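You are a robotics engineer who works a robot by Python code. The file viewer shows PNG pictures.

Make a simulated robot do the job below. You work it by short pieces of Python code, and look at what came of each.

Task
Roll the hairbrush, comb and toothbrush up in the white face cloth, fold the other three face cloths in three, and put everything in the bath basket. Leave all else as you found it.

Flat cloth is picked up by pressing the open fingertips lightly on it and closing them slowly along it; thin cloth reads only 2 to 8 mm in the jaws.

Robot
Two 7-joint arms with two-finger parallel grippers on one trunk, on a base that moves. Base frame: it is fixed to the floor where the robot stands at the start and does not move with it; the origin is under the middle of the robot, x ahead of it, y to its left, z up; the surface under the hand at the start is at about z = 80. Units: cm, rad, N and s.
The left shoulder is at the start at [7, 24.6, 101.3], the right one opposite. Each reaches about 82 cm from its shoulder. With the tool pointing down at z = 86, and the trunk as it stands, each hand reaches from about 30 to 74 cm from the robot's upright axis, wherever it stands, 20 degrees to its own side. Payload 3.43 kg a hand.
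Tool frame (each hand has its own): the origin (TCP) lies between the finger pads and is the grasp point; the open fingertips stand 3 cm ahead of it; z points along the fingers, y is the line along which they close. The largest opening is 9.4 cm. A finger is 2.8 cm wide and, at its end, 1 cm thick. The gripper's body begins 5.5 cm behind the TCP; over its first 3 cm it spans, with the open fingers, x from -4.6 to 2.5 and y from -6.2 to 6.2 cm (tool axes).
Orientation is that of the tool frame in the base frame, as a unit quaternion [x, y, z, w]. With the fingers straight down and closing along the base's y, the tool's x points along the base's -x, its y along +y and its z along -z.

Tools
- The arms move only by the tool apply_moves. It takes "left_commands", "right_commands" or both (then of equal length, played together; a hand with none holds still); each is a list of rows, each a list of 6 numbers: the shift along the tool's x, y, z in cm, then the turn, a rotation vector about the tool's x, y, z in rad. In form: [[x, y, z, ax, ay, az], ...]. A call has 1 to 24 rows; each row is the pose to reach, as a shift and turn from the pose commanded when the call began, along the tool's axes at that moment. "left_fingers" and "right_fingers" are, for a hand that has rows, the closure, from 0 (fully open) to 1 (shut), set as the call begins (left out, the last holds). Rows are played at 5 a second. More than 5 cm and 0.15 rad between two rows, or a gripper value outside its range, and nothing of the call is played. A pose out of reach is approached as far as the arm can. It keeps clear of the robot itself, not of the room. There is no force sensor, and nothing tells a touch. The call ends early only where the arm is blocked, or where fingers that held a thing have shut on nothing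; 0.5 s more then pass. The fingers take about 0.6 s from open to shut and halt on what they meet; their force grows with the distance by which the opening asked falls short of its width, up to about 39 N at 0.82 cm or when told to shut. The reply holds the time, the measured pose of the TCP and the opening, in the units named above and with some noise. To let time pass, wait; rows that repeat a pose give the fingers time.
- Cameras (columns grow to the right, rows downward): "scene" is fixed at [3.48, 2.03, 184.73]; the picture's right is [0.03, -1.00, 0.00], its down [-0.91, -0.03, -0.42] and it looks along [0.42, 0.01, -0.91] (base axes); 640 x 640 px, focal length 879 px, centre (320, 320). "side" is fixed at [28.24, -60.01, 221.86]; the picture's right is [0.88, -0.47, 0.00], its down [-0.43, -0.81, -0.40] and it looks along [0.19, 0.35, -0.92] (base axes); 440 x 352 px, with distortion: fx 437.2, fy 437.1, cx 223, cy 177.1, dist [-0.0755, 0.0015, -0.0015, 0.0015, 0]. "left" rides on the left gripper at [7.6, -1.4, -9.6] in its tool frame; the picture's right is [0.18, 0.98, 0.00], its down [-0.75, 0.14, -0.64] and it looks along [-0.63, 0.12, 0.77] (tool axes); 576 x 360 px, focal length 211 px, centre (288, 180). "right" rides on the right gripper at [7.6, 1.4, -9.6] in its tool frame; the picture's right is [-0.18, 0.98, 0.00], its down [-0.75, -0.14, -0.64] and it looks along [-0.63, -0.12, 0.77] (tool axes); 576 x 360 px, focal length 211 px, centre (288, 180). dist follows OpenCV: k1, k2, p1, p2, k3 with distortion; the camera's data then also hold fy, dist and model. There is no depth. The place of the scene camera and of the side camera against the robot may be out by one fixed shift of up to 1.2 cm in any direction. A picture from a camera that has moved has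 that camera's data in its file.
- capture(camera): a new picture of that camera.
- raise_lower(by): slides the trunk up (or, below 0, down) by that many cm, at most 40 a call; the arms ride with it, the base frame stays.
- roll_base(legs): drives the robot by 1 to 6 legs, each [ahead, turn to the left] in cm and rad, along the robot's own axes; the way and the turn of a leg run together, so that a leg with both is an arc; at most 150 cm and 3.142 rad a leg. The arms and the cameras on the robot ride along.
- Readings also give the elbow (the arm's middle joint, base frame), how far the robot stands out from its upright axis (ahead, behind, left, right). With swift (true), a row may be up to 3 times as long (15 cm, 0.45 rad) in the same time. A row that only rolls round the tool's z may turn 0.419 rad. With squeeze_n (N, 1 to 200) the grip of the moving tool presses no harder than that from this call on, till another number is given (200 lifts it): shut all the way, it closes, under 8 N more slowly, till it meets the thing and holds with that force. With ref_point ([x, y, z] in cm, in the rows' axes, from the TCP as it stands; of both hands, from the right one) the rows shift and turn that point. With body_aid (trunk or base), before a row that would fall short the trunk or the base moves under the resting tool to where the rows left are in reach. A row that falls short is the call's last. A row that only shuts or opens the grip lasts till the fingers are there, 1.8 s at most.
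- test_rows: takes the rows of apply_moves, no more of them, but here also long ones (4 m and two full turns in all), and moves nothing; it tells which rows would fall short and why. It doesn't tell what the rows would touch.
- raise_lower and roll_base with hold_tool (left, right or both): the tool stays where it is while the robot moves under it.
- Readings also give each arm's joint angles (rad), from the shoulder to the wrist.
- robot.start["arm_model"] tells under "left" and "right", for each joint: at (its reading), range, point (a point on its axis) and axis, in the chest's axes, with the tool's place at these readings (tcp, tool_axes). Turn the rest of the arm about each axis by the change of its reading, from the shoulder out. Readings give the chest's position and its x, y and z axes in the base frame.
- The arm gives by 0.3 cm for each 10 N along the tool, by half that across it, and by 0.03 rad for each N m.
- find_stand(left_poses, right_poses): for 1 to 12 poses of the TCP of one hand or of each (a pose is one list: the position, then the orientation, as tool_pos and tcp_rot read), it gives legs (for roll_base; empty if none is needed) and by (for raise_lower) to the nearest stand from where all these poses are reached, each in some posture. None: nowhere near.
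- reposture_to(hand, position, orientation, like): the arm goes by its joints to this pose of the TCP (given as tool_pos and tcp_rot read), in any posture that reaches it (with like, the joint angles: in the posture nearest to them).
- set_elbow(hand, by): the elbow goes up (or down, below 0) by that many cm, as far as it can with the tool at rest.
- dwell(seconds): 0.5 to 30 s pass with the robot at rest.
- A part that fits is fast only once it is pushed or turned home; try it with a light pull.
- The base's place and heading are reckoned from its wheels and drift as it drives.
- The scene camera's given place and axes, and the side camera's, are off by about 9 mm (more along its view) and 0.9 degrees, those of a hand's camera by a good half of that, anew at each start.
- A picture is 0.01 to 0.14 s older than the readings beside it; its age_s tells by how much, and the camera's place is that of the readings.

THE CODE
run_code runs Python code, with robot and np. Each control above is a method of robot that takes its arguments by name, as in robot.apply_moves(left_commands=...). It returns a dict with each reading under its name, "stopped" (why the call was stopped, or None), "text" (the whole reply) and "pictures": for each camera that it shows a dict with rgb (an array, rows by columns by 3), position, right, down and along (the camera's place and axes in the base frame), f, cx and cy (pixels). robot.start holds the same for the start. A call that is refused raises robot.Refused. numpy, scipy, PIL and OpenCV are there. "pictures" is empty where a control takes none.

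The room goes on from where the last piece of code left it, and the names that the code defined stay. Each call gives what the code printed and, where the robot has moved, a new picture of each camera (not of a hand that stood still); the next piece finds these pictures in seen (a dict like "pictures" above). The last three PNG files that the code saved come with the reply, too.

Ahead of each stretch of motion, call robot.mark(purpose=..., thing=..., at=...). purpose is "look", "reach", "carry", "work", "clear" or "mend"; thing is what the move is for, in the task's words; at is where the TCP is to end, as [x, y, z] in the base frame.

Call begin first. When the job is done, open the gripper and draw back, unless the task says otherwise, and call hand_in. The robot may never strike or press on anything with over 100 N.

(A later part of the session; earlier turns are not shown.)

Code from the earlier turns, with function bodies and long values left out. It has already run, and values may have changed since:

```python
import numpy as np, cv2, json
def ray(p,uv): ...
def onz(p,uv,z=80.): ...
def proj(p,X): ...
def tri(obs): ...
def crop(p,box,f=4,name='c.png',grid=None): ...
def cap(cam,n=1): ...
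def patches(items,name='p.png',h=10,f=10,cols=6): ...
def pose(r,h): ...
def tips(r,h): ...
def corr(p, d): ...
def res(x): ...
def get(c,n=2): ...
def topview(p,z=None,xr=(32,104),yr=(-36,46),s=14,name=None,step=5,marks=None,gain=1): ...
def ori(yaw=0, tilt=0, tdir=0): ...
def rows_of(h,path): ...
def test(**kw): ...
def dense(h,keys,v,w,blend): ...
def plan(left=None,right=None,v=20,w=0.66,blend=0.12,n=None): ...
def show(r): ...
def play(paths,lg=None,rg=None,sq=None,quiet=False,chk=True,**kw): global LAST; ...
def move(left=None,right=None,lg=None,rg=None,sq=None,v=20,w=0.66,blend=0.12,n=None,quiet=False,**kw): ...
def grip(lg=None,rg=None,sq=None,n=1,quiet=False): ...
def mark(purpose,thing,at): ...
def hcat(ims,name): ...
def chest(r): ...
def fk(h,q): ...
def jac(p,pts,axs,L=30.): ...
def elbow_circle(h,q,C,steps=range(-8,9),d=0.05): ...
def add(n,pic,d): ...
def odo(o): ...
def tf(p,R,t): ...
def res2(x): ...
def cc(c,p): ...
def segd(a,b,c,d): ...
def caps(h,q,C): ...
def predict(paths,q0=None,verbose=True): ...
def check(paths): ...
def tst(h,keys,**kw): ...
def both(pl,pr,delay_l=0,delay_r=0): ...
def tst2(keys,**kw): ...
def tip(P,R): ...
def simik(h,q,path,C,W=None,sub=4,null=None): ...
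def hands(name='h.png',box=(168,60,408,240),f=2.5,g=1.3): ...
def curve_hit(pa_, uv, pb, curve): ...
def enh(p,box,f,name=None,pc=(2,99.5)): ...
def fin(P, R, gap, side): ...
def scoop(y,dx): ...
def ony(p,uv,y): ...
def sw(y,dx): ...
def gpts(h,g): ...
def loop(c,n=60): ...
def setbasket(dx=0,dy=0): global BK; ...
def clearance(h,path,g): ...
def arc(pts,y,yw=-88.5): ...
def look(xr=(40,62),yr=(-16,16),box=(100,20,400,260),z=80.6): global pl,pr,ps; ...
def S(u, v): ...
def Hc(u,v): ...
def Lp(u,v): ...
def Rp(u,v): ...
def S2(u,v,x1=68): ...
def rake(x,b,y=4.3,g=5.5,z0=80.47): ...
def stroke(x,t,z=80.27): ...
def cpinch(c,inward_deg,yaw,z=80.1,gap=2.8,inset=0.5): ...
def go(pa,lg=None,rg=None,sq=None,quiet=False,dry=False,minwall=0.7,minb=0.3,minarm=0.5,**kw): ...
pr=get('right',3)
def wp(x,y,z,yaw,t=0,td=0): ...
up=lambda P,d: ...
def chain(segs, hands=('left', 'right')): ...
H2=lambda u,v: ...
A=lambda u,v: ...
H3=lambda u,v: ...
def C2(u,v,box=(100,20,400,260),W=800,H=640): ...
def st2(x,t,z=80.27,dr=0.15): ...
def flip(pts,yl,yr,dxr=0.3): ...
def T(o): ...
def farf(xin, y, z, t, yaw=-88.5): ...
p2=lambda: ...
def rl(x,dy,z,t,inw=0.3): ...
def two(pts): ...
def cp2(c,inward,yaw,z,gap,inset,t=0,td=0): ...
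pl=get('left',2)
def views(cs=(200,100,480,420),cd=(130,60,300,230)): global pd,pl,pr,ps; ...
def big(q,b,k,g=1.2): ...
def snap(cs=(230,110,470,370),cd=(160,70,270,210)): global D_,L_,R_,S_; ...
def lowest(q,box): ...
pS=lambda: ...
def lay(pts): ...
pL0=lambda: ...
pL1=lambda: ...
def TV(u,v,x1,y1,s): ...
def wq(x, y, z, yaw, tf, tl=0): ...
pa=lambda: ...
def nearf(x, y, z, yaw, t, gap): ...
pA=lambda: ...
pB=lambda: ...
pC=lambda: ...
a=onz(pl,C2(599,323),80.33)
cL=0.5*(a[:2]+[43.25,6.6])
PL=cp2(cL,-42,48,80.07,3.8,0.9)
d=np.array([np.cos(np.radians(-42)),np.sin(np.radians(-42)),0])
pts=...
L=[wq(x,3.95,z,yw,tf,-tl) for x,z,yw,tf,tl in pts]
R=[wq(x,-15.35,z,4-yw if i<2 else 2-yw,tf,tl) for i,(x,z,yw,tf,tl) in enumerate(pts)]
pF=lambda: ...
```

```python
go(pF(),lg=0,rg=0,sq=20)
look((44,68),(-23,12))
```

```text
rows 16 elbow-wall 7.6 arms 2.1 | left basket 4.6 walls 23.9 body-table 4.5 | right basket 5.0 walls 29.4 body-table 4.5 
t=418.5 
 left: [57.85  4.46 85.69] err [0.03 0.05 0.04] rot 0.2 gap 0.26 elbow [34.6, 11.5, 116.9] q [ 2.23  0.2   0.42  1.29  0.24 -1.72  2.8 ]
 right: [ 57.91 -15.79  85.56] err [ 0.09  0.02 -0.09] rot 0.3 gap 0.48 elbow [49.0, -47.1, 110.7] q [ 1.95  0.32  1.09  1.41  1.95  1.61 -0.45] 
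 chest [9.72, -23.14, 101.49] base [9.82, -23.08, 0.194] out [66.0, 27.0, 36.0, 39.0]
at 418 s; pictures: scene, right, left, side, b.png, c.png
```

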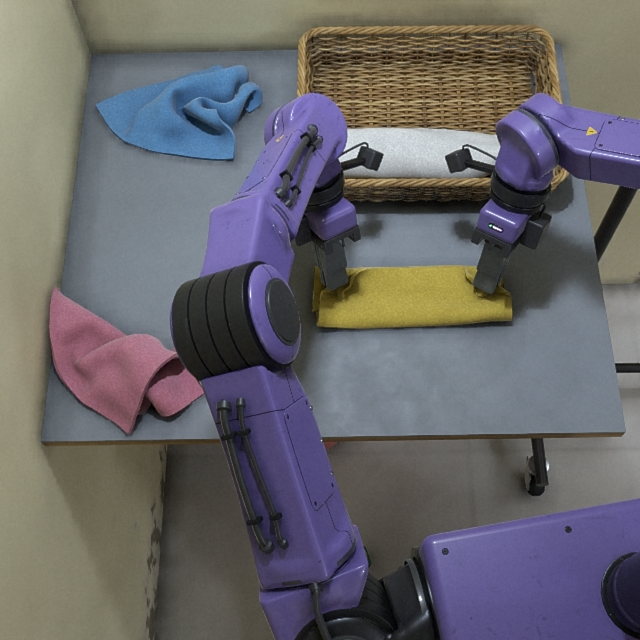

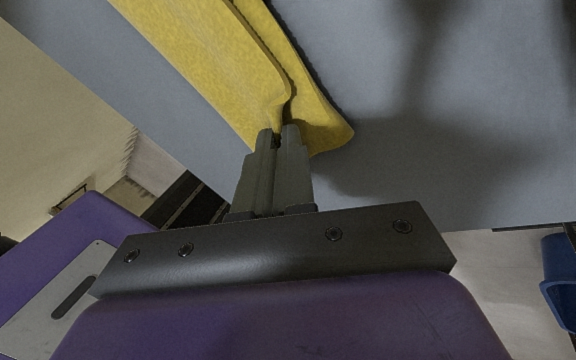

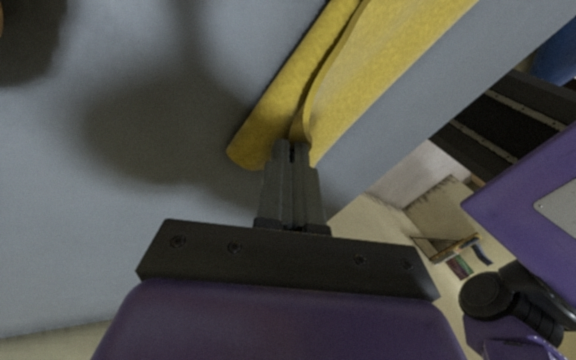

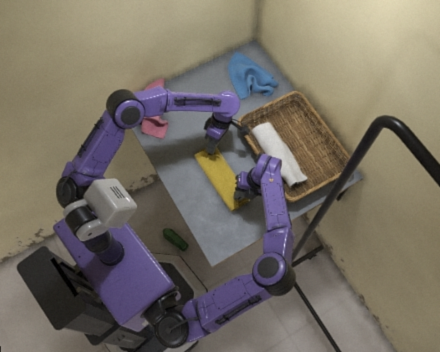

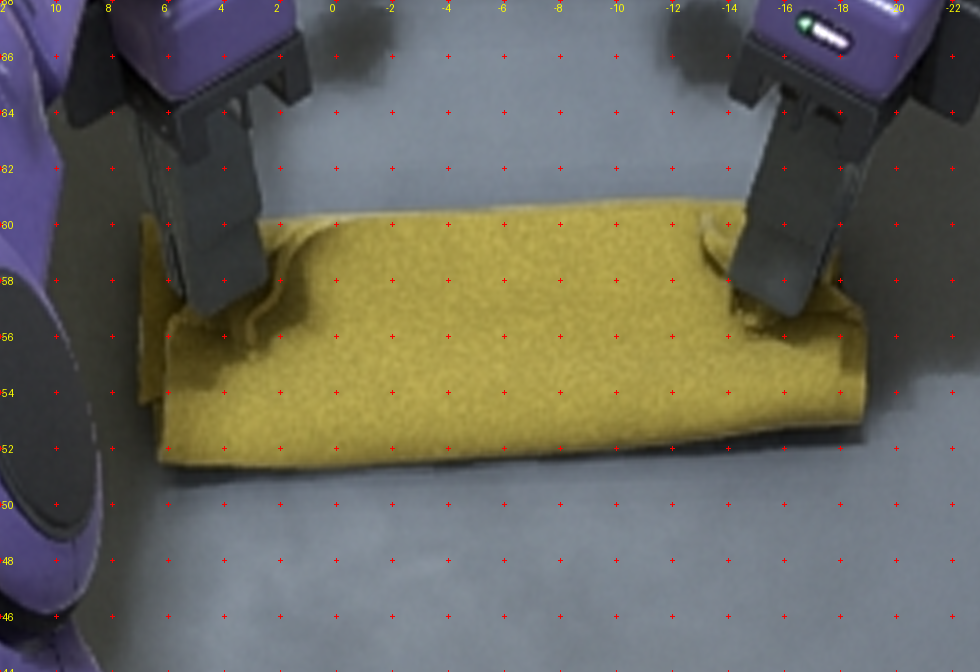

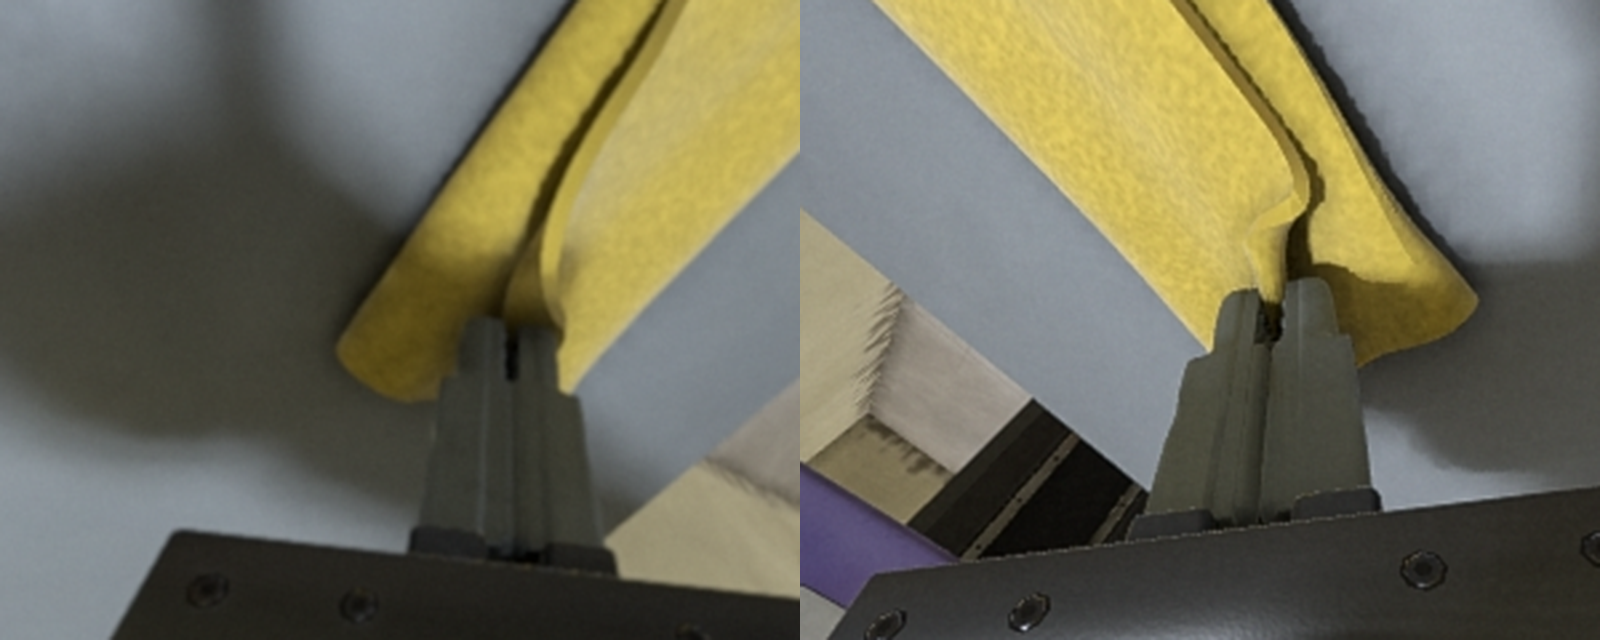

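```python
mark('clear','yellow face cloth',[59,6,88])
go(plan(left=[wq(57.2,4.0,82.8,124,-22,-9)],right=[wq(56.9,-15.35,82.8,-122,-22,9)],n=1),quiet=True)
go(plan(left=[wq(57.7,4.5,82.8,124,-20,-8)],right=[wq(57.5,-15.9,82.8,-122,-20,8)],n=2),lg=2.0,rg=2.0,quiet=True)
go(plan(left=[wq(59.3,6.0,83.1,120,-14,-6),wq(58.5,5.6,86.0,100,-6,-4)],right=[wq(59.3,-17.6,83.1,-120,-14,6),wq(58.8,-17.3,86.0,-98,-6,4)],v=10))
look((44,68),(-23,12))
```

```text
rows 1 elbow-wall 21.4 arms 7.1 | left basket 4.1 walls 27.3 body-table 5.7 | right basket 4.7 walls 29.2 body-table 5.7 
rows 2 elbow-wall 21.8 arms 7.5 | left basket 4.0 walls 27.2 body-table 5.4 | right basket 4.6 walls 29.3 body-table 5.5 
rows 7 elbow-wall 19.1 arms 5.2 | left basket 4.0 walls 26.7 body-table 5.7 | right basket 4.5 walls 29.4 body-table 5.7 
t=422.1 
 left: [58.85  5.79 89.04] err [ 0.04 -0.02  0.06] rot 0.2 gap 1.96 elbow [30.4, 13.1, 121.0] q [ 2.43  0.28  0.43  1.5  -0.06 -1.39  2.34]
 right: [ 59.16 -17.51  88.93] err [ 0.05 -0.   -0.05] rot 0.3 gap 2.0 elbow [47.3, -48.5, 114.7] q [ 2.11  0.36  1.07  1.56  1.76  1.55 -0.71] 
 chest [9.72, -23.17, 101.54] base [9.82, -23.08, 0.194] out [62.0, 27.0, 39.0, 40.0]
at 422 s; pictures: scene, right, left, side, b.png, c.png
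```

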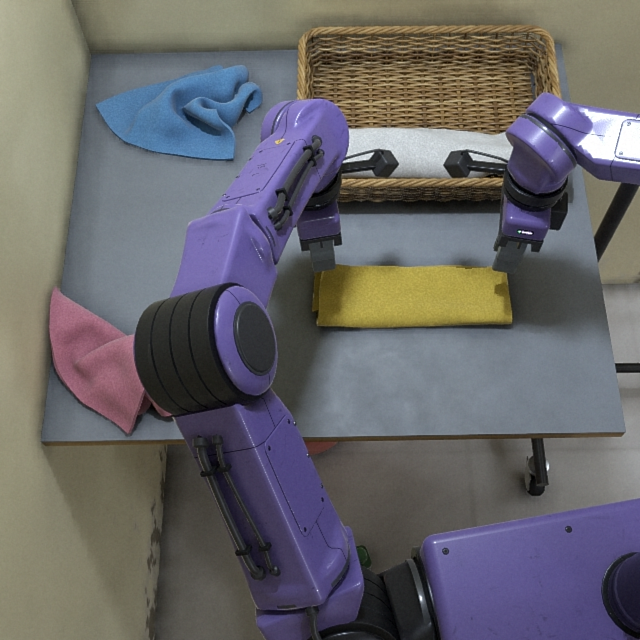

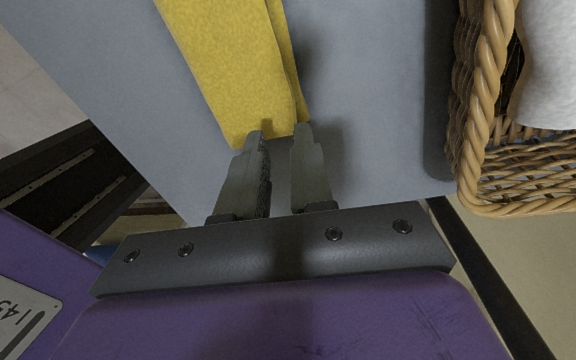

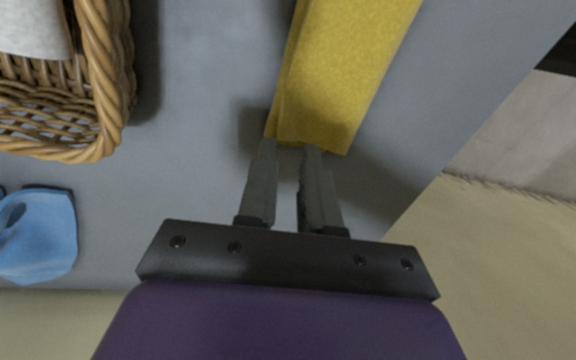

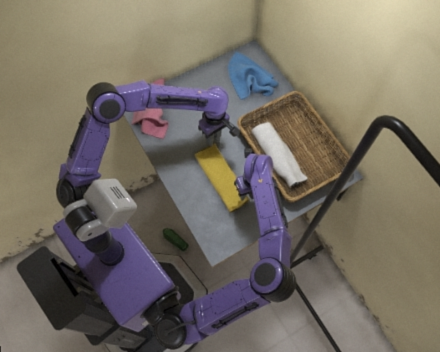

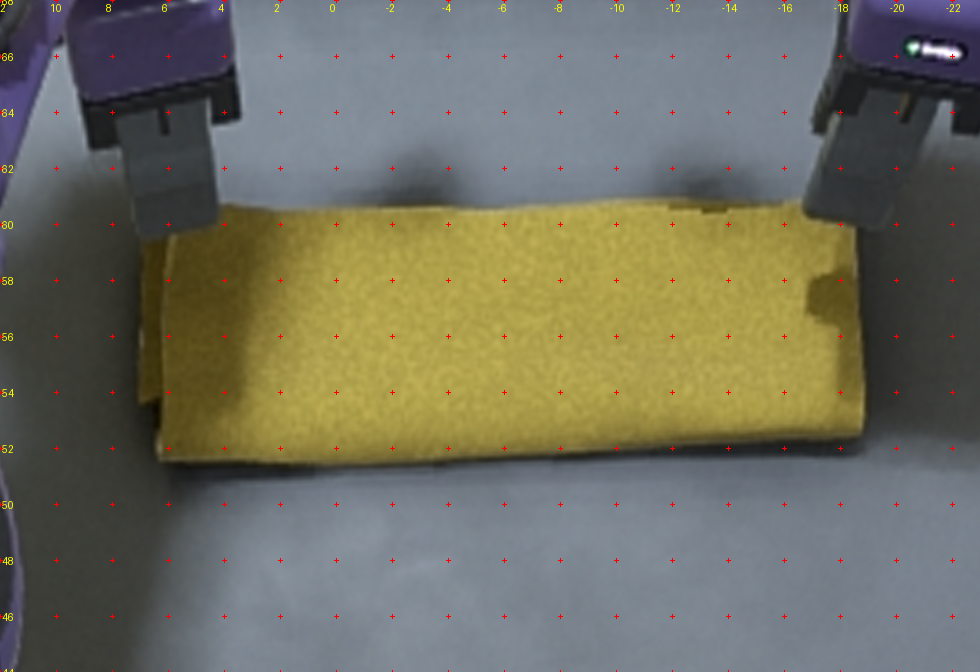

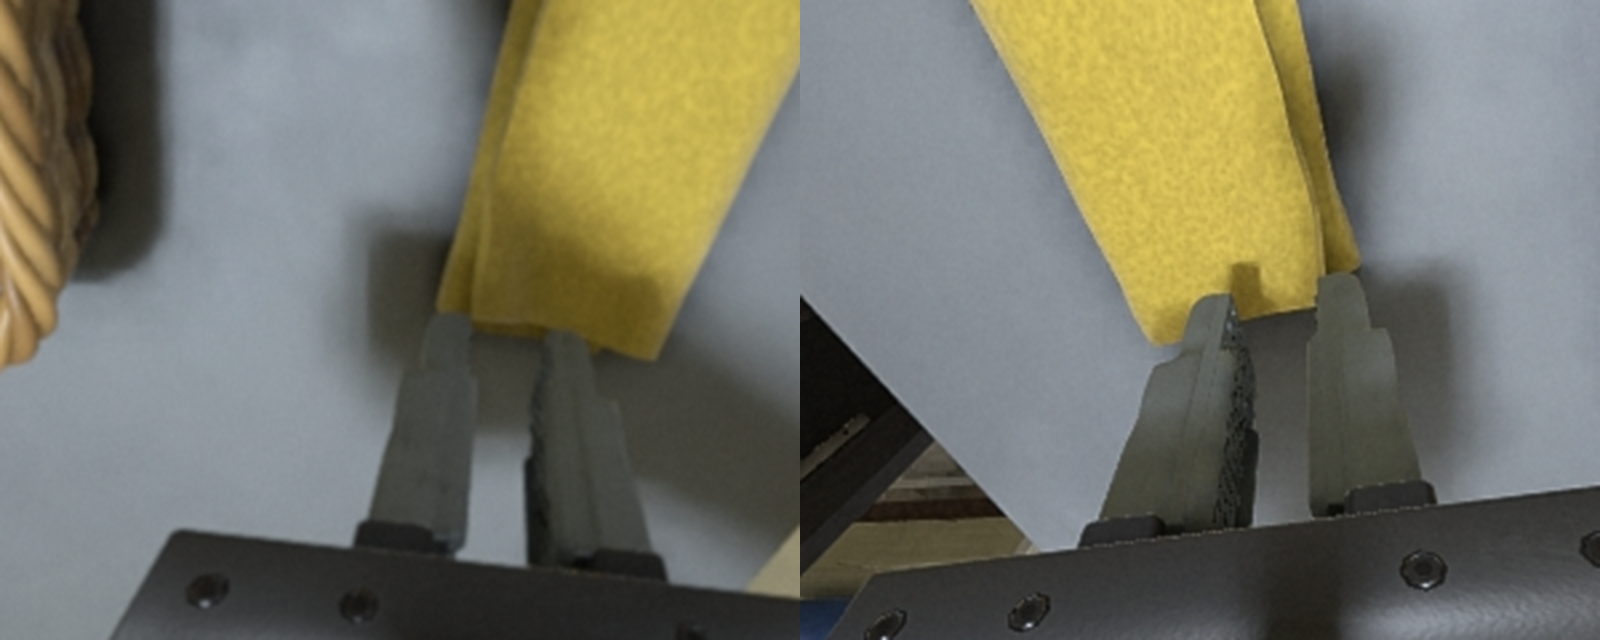

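```python
print('L far',[onz(pl,C2(*u),80.6).round(2)[:2].tolist() for u in ((437,305),(470,195))],'L near',[onz(pl,C2(*u),80.7).round(2)[:2].tolist() for u in ((657,360),(720,220))],'L flap',onz(pl,C2(473,320),81.7).round(2))
print('R far',[onz(pr,C2(*u),80.6).round(2)[:2].tolist() for u in ((561,268),(530,160))],'R near',[onz(pr,C2(*u),80.7).round(2)[:2].tolist() for u in ((352,343),(290,220))],'R flap',onz(pr,C2(520,300),81.7).round(2))
```

```text
L far [[60.05, 6.88], [60.09, 2.93]] L near [[51.03, 6.62], [51.72, 1.03]] L flap [58.88  6.56 81.7 ]
R far [[60.62, -18.08], [60.56, -14.57]] R near [[52.2, -18.88], [52.31, -14.09]] R flap [ 59.22 -18.37  81.7 ]
at 422 s; pictures: none, as the robot has not moved
```

```python
mark('reach','yellow face cloth',[55.7,4.3,83.2])
GL=wq(55.72,4.3,80.25,91.5,0,-3);GR=wq(56.43,-16.3,80.22,-88.5,0,3)
go(plan(left=[up(GL,3.8),up(GL,2.2)],right=[up(GR,3.8),up(GR,2.2)],v=9),lg=9.4,rg=9.4,quiet=True)
go(plan(left=[GL],right=[GR],v=6))
look((44,68),(-23,12))
```

```text
rows 5 elbow-wall 18.2 arms 1.8 | left basket 4.8 walls 27.6 body-table 6.4 | right basket 4.9 walls 33.9 body-table 6.4 
rows 4 elbow-wall 18.1 arms 1.8 | left basket 7.1 walls 28.8 body-table 4.2 | right basket 6.7 walls 37.1 body-table 4.2 
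t=424.6 
 left: [55.82  4.49 83.26] err [0.1  0.03 0.01] rot 0.3 gap 9.4 elbow [29.5, 14.6, 121.0] q [ 2.44  0.34  0.42  1.77 -0.34 -1.04  2.24]
 right: [ 56.46 -16.43  83.14] err [ 0.03  0.03 -0.08] rot 0.3 gap 9.4 elbow [47.8, -47.7, 113.7] q [ 2.07  0.33  1.03  1.73  1.66  1.33 -0.6 ] 
 chest [9.72, -23.15, 101.51] base [9.82, -23.08, 0.194] out [57.0, 27.0, 40.0, 39.0]
at 425 s; pictures: scene, right, left, side, b.png, c.png
```

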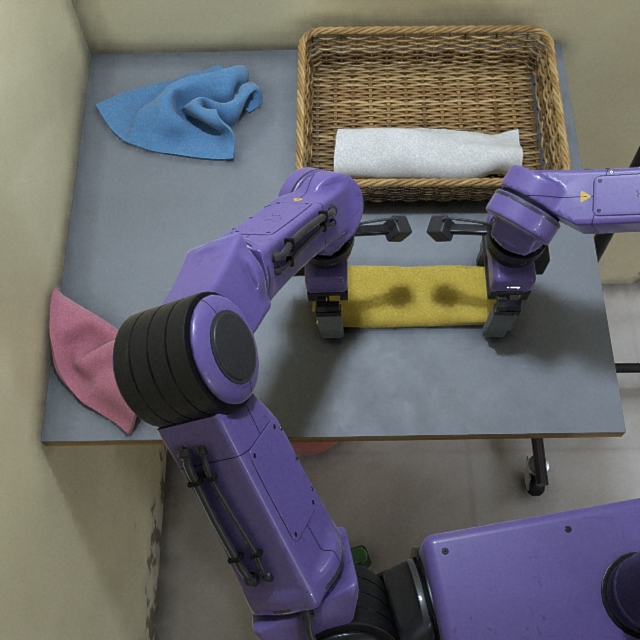

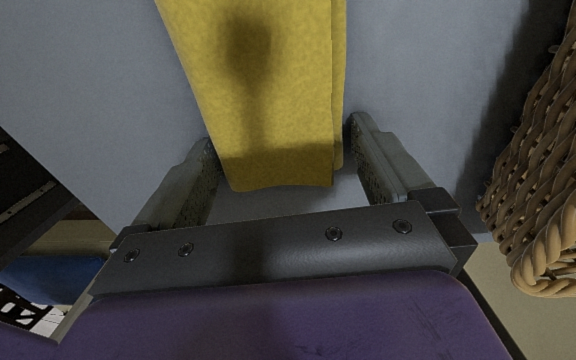

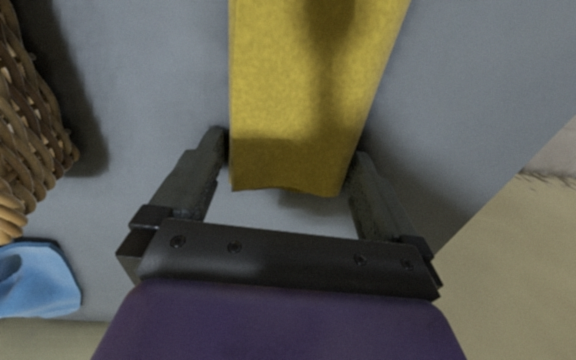

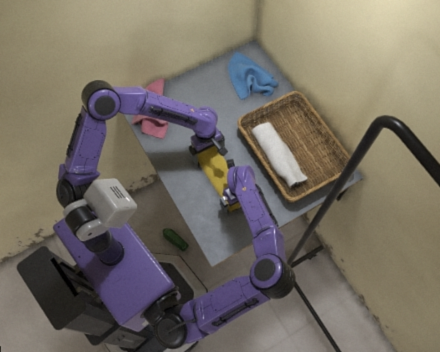

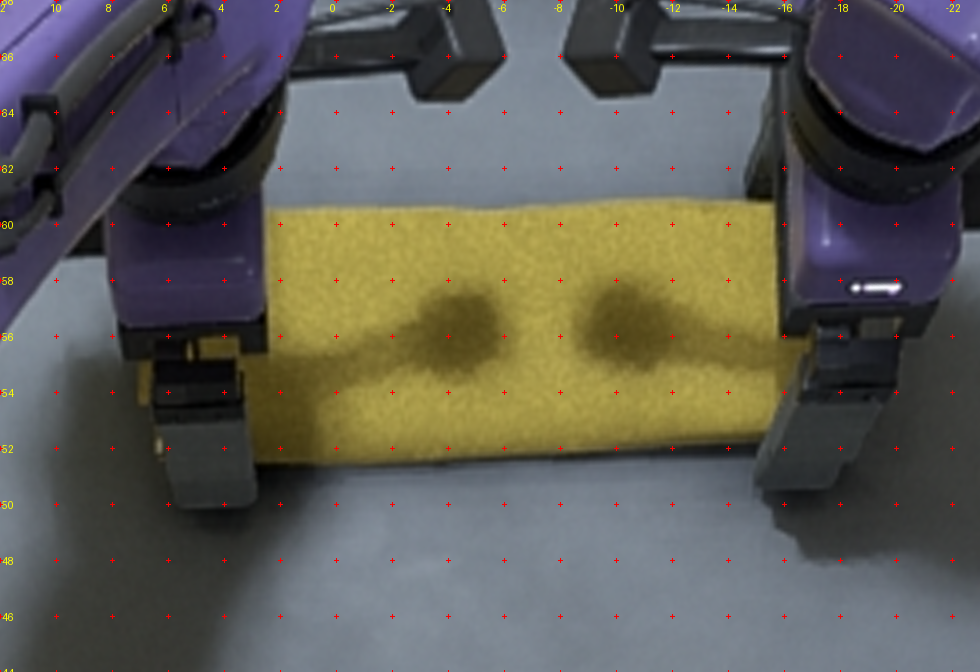

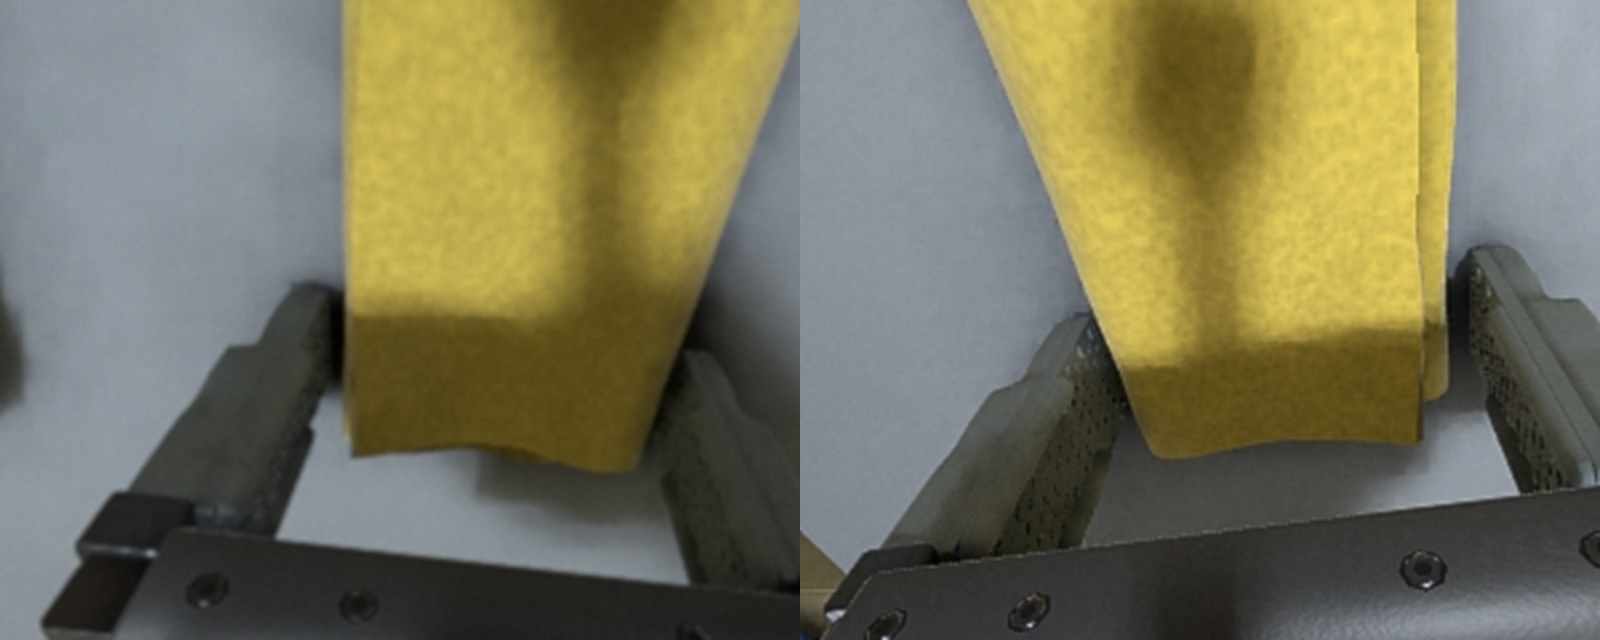

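```python
mark('carry','yellow face cloth',[85.3,2,84])
grip(lg=0,rg=0,sq=7.5)
look((44,68),(-23,12))
```

```text
t=430.1 
 left: [55.75  4.48 83.31] err [0.03 0.02 0.06] rot 0.3 gap 2.41 elbow [29.5, 14.6, 121.1] q [ 2.45  0.34  0.42  1.77 -0.33 -1.03  2.23]
 right: [ 56.46 -16.45  83.31] err [0.03 0.01 0.09] rot 0.4 gap 2.26 elbow [47.8, -47.8, 113.7] q [ 2.07  0.33  1.04  1.72  1.66  1.34 -0.61] 
 chest [9.69, -23.16, 101.51] base [9.82, -23.08, 0.194] out [57.0, 27.0, 40.0, 39.0]
at 430 s; pictures: scene, right, left, side, b.png, c.png
```

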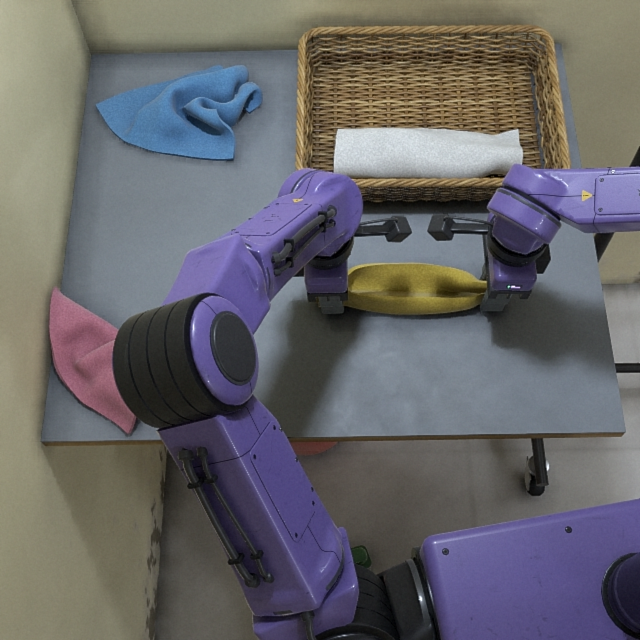

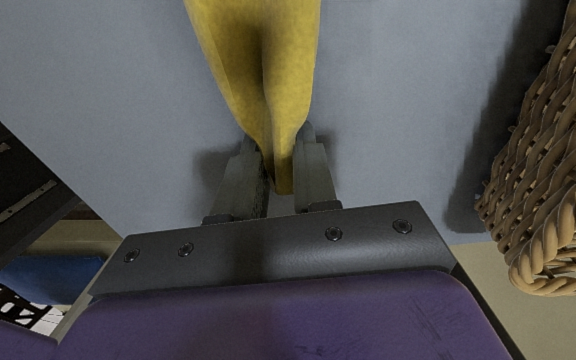

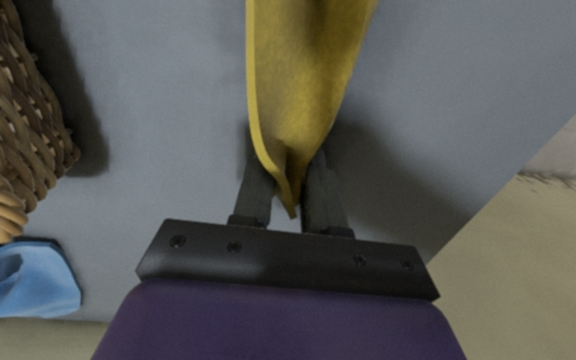

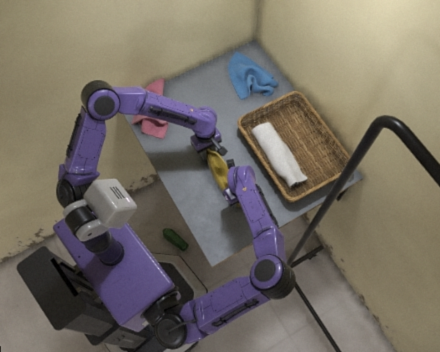

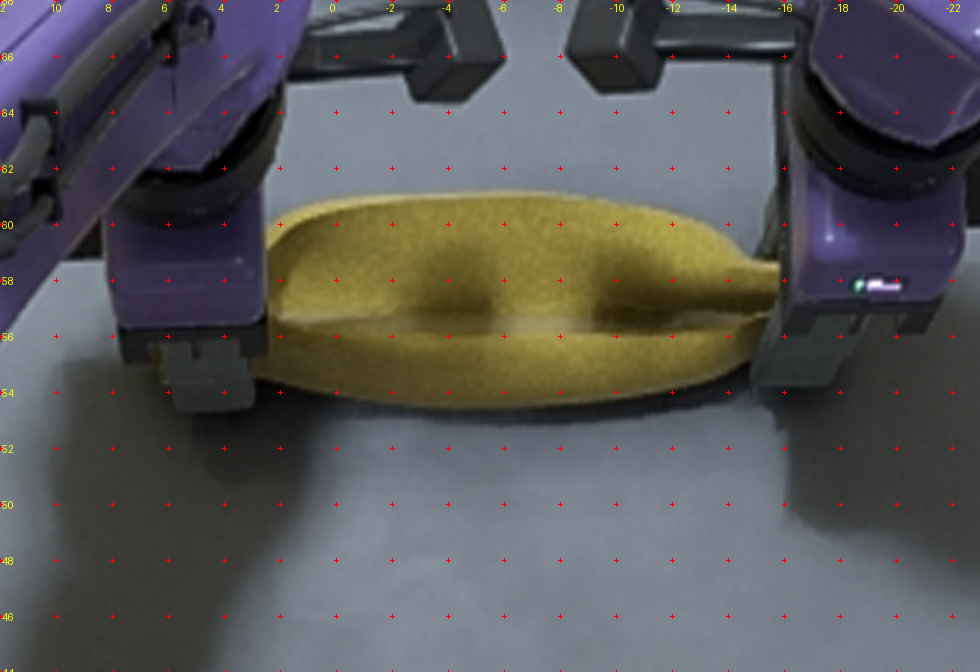

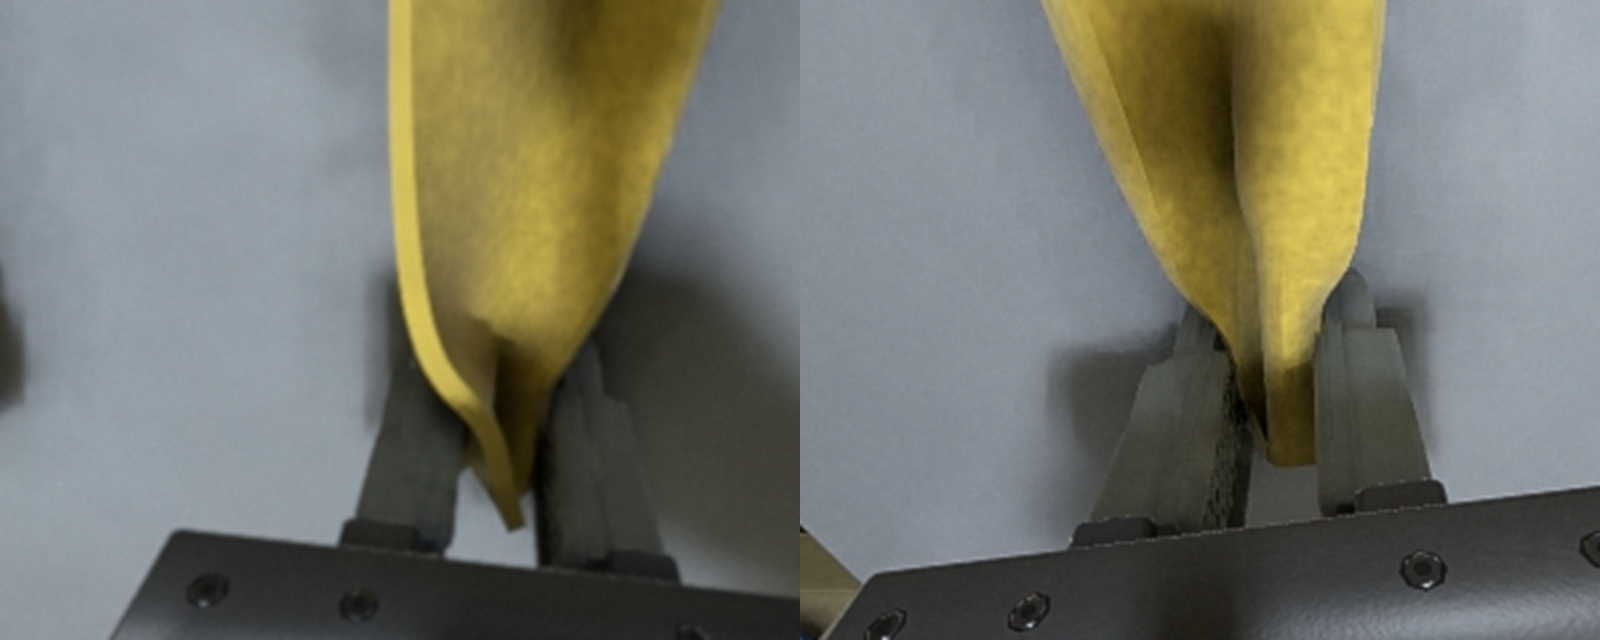

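```python
def stp(pts,yl,yr,dxr,tl=3):
    return [wq(x,yl+dy,z,91.5,t,-tl) for x,dy,z,t in pts],[wq(x+dxr,yr+dy,z,-88.5,t,tl) for x,dy,z,t in pts]
pA=lambda:plan(*stp([(56.0,0,83,1),(59,-0.6,88,6)],4.3,-16.3,0.7),v=11)
pB=lambda:plan(*stp([(66,-1.6,90.5,14),(77,-2.3,90.5,26),(84,-2.3,89,35),(86.5,-2.3,85.5,35.5)],4.3,-16.3,0.4),v=15)
pC=lambda:plan(*stp([(86.9,-2.3,82.9,35)],4.3,-16.3,0.3),v=6)
print(go(chain([pA,pB,pC]),lg=2.4,rg=2.4,dry=True))
go(pA(),lg=0,rg=0,sq=12)
look((48,72),(-23,12))
```

```text
rows 22 elbow-wall 18.0 arms 1.8 | left basket 1.8 walls 11.0 body-table 4.5 | right basket 1.6 walls 11.5 body-table 4.6 
{'wall': np.float64(17.983113900059195), 'arm': np.float64(1.7989387629367943), 'q': {'left': array([ 1.68, -0.1 ,  0.64,  0.27, -0.35, -0.99,  1.91]), 'right': array([ 1.83,  0.11,  0.93,  0.85,  1.41,  1.04, -0.87])}}
rows 6 elbow-wall 18.0 arms 1.8 | left basket 8.8 walls 28.8 body-table 4.8 | right basket 8.4 walls 36.1 body-table 4.8 
t=431.9 
 left: [58.69  3.87 91.04] err [0.   0.01 0.06] rot 0.3 gap 2.07 elbow [27.2, 13.7, 123.3] q [ 2.56  0.33  0.46  1.7  -0.26 -1.14  2.25]
 right: [ 59.41 -17.06  90.9 ] err [ 0.02 -0.   -0.08] rot 0.5 gap 1.7 elbow [45.9, -48.8, 117.0] q [ 2.21  0.35  1.07  1.67  1.66  1.45 -0.71] 
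 chest [9.73, -23.15, 101.5] base [9.82, -23.08, 0.194] out [58.0, 27.0, 40.0, 40.0]
at 432 s; pictures: scene, right, left, side, b.png, c.png
```

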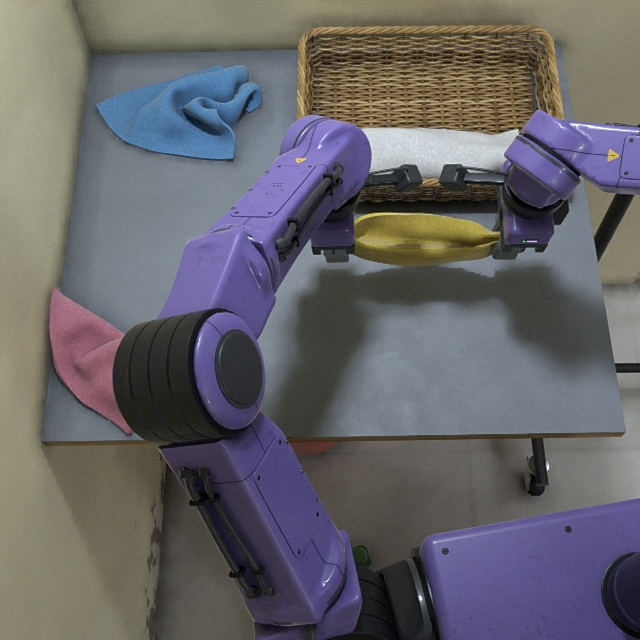

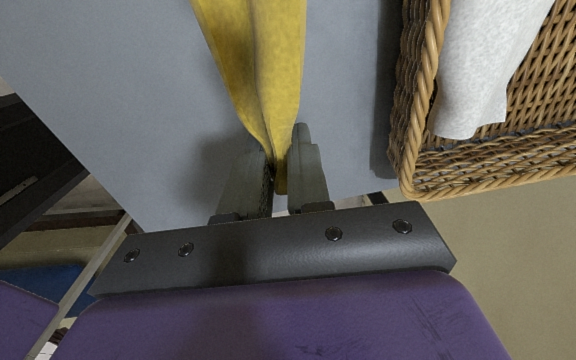

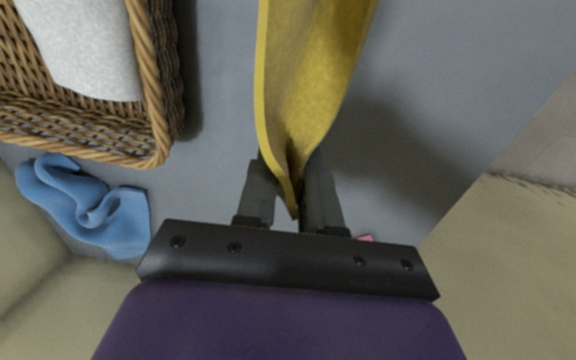

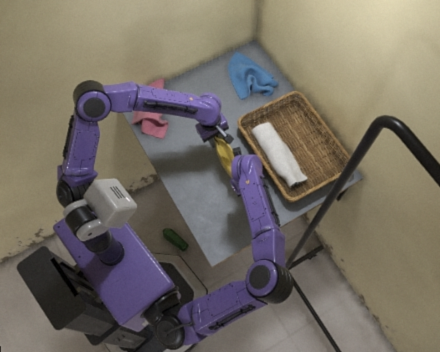

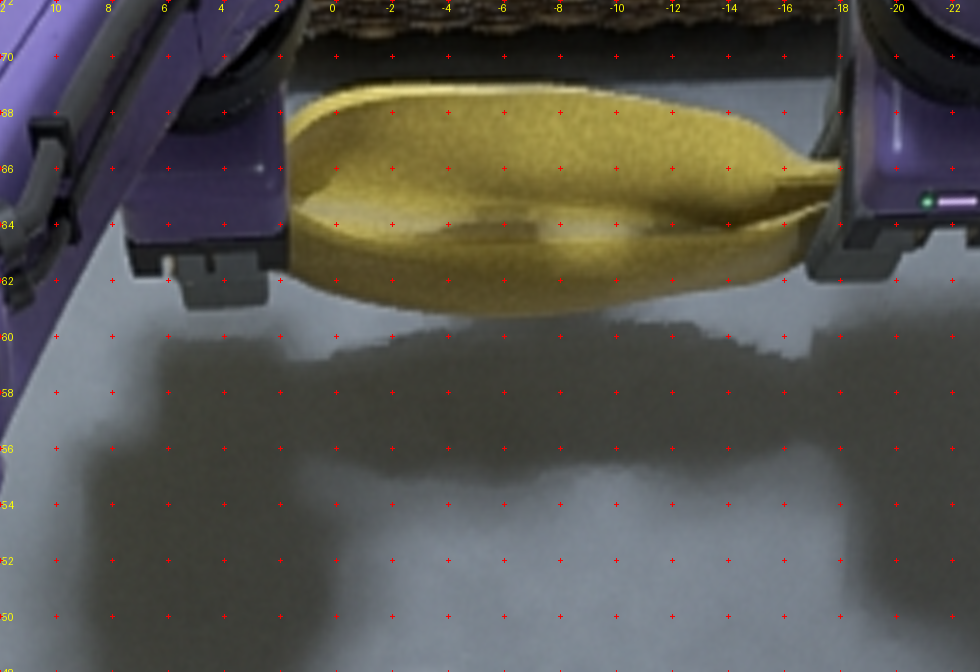

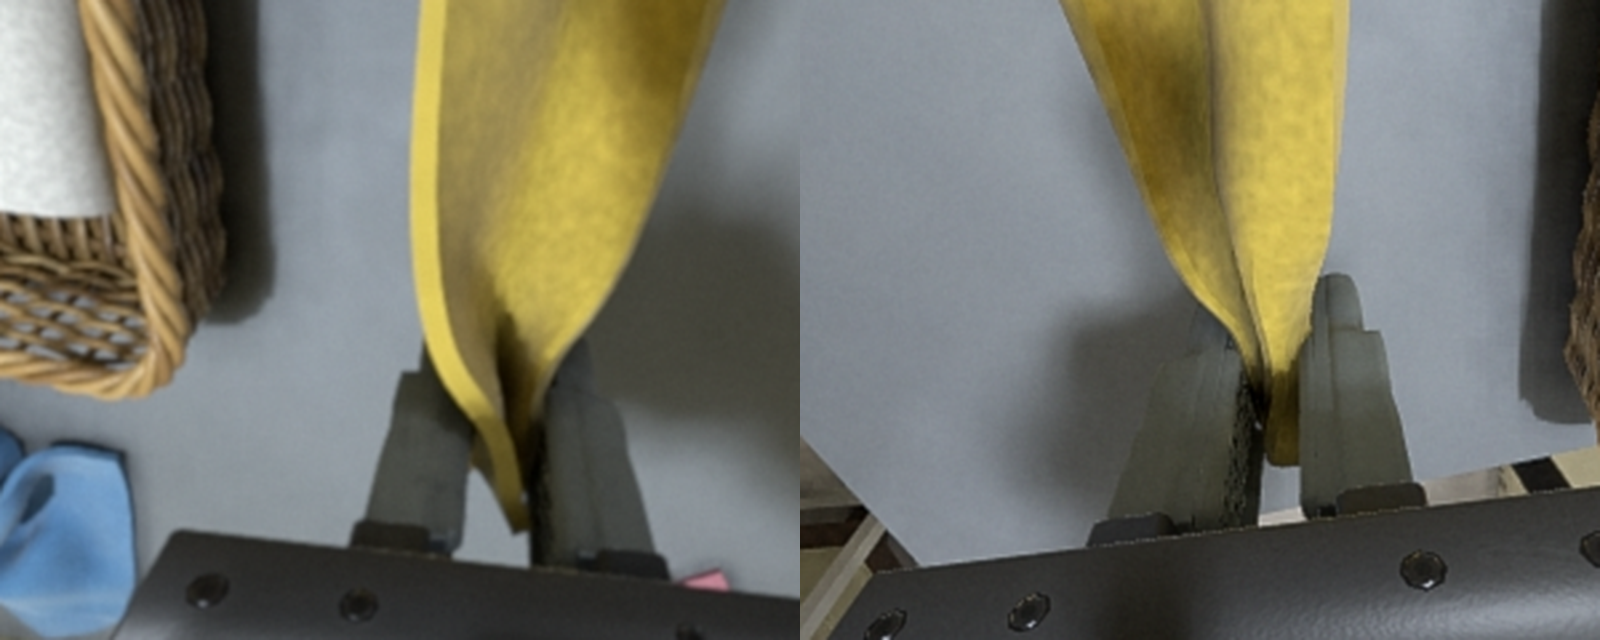

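```python
go(pB(),quiet=True);go(pC())
look((70,100),(-27,11),z=82)
```

```text
rows 12 elbow-wall 18.8 arms 1.8 | left basket 3.3 walls 11.6 body-table 7.2 | right basket 3.2 walls 12.1 body-table 7.3 
rows 4 elbow-wall 28.0 arms 1.8 | left basket 1.8 walls 11.2 body-table 4.6 | right basket 1.6 walls 11.8 body-table 4.8 
t=436.7 
 left: [85.17  2.15 85.38] err [-0.01  0.    0.03] rot 0.2 gap 2.0 elbow [40.7, 3.7, 102.7] q [ 1.7  -0.09  0.63  0.3  -0.34 -0.98  1.92]
 right: [ 85.51 -18.75  85.14] err [ 0.03 -0.   -0.21] rot 0.3 gap 1.66 elbow [49.61, -41.1, 107.2] q [ 1.82  0.11  0.95  0.85  1.4   1.05 -0.87] 
 chest [9.74, -23.15, 101.53] base [9.82, -23.08, 0.194] out [83.0, 27.0, 31.0, 34.0]
at 437 s; pictures: scene, right, left, side, b.png, c.png
```

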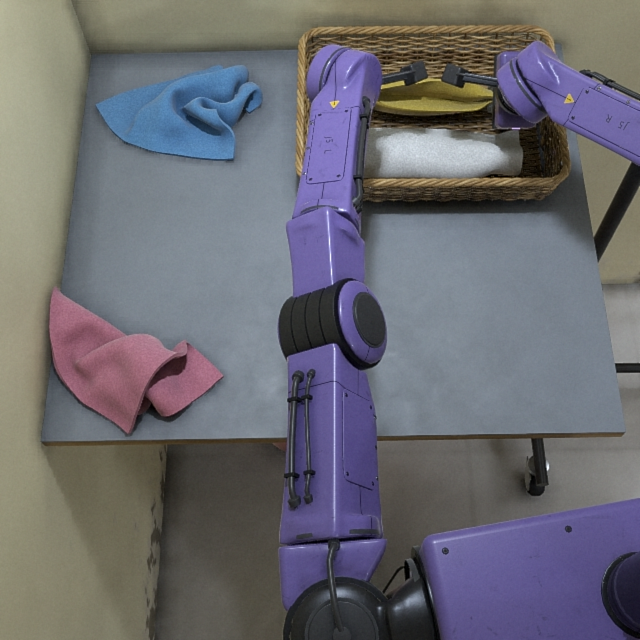

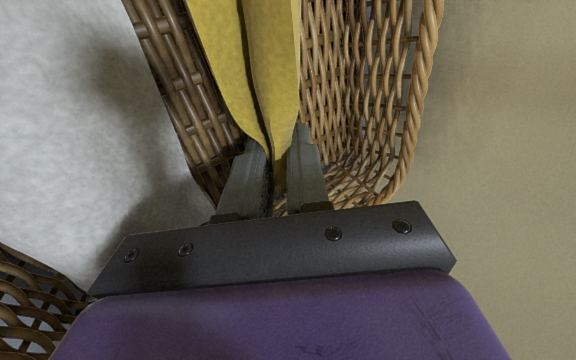

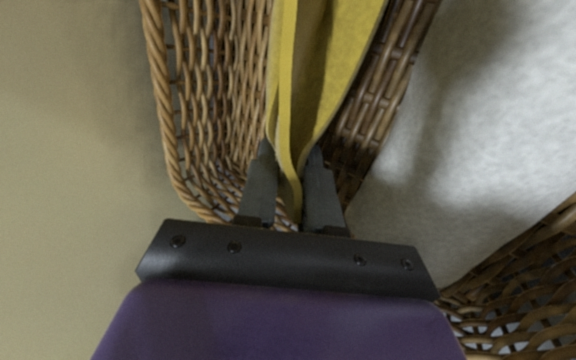

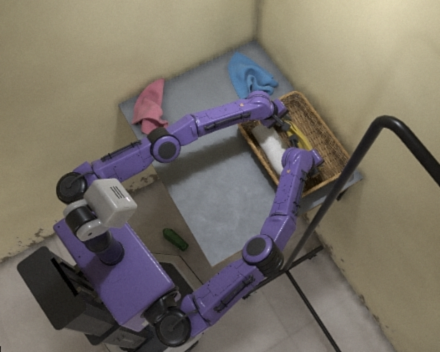

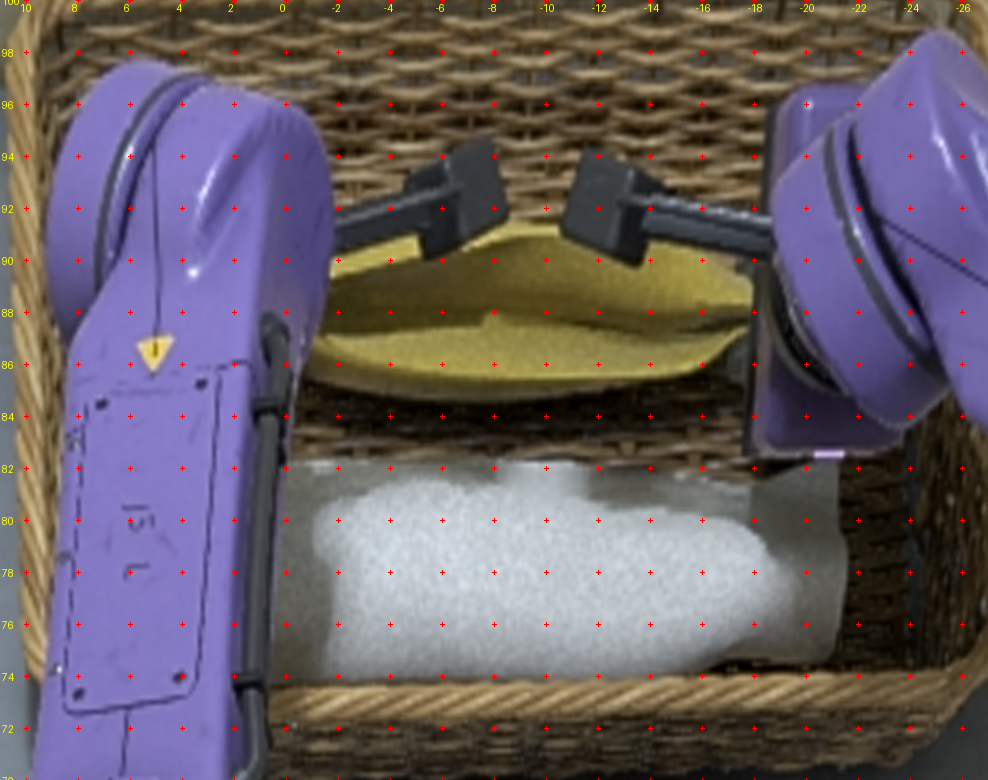

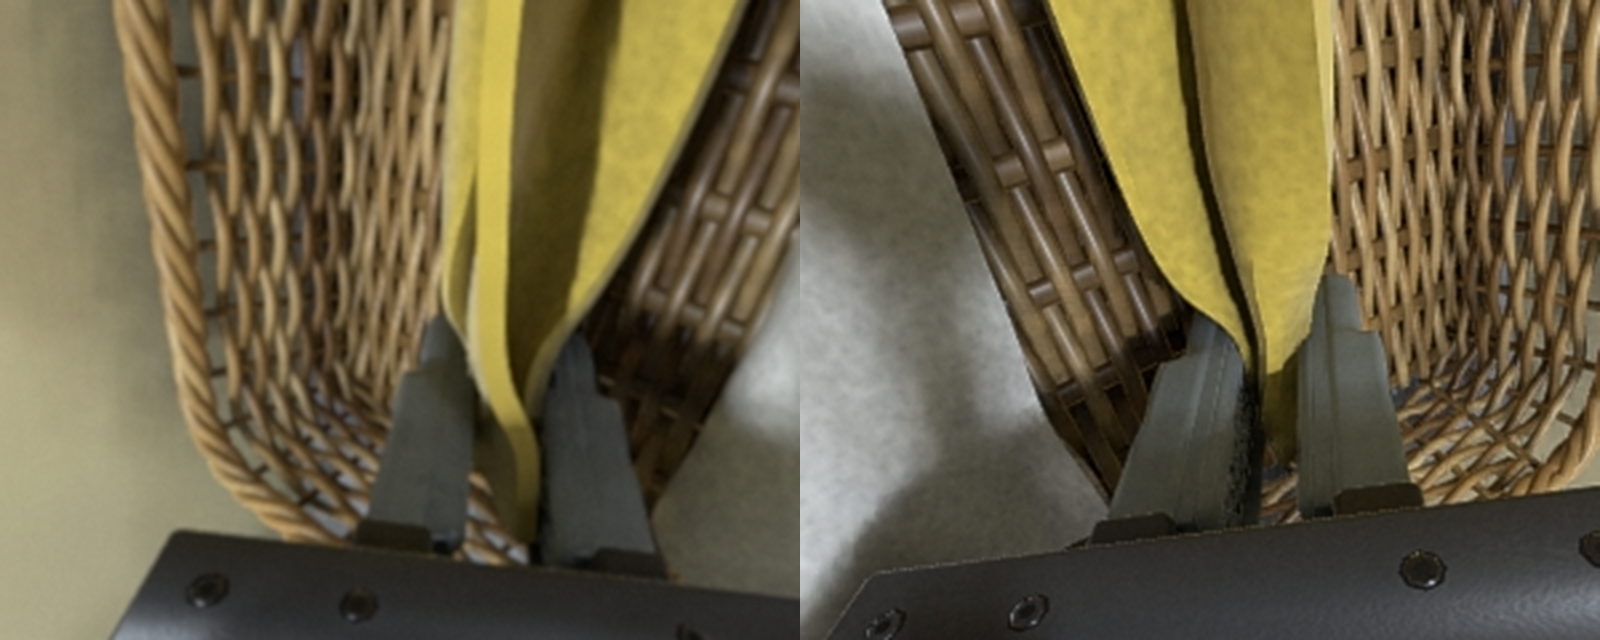

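```python
mark('clear','yellow face cloth',[85.8,-18.7,85.7])
go(plan(right=[wq(86.9,-18.6,82.9,-88.5,25,3)],v=6,w=0.5),quiet=True)
grip(rg=6.5)
look((70,100),(-27,11),z=82)
```

```text
rows 4 elbow-wall 29.3 arms 1.8 | right basket 1.7 walls 11.8 body-table 4.9 
t=438.8 
 left: [85.18  2.18 85.4 ] err [-0.    0.03  0.05] rot 0.2 gap 2.0 elbow [40.7, 3.7, 102.7] q [ 1.7  -0.09  0.63  0.3  -0.35 -0.97  1.92]
 right: [ 85.68 -18.75  85.48] err [ 0.05  0.   -0.13] rot 0.2 gap 6.55 elbow [49.0, -37.1, 104.5] q [ 1.73 -0.02  1.02  0.47  1.54  1.29 -1.26] 
 chest [9.74, -23.16, 101.53] base [9.82, -23.08, 0.194] out [83.0, 27.0, 31.0, 31.0]
at 439 s; pictures: scene, right, side, b.png, c.png
```

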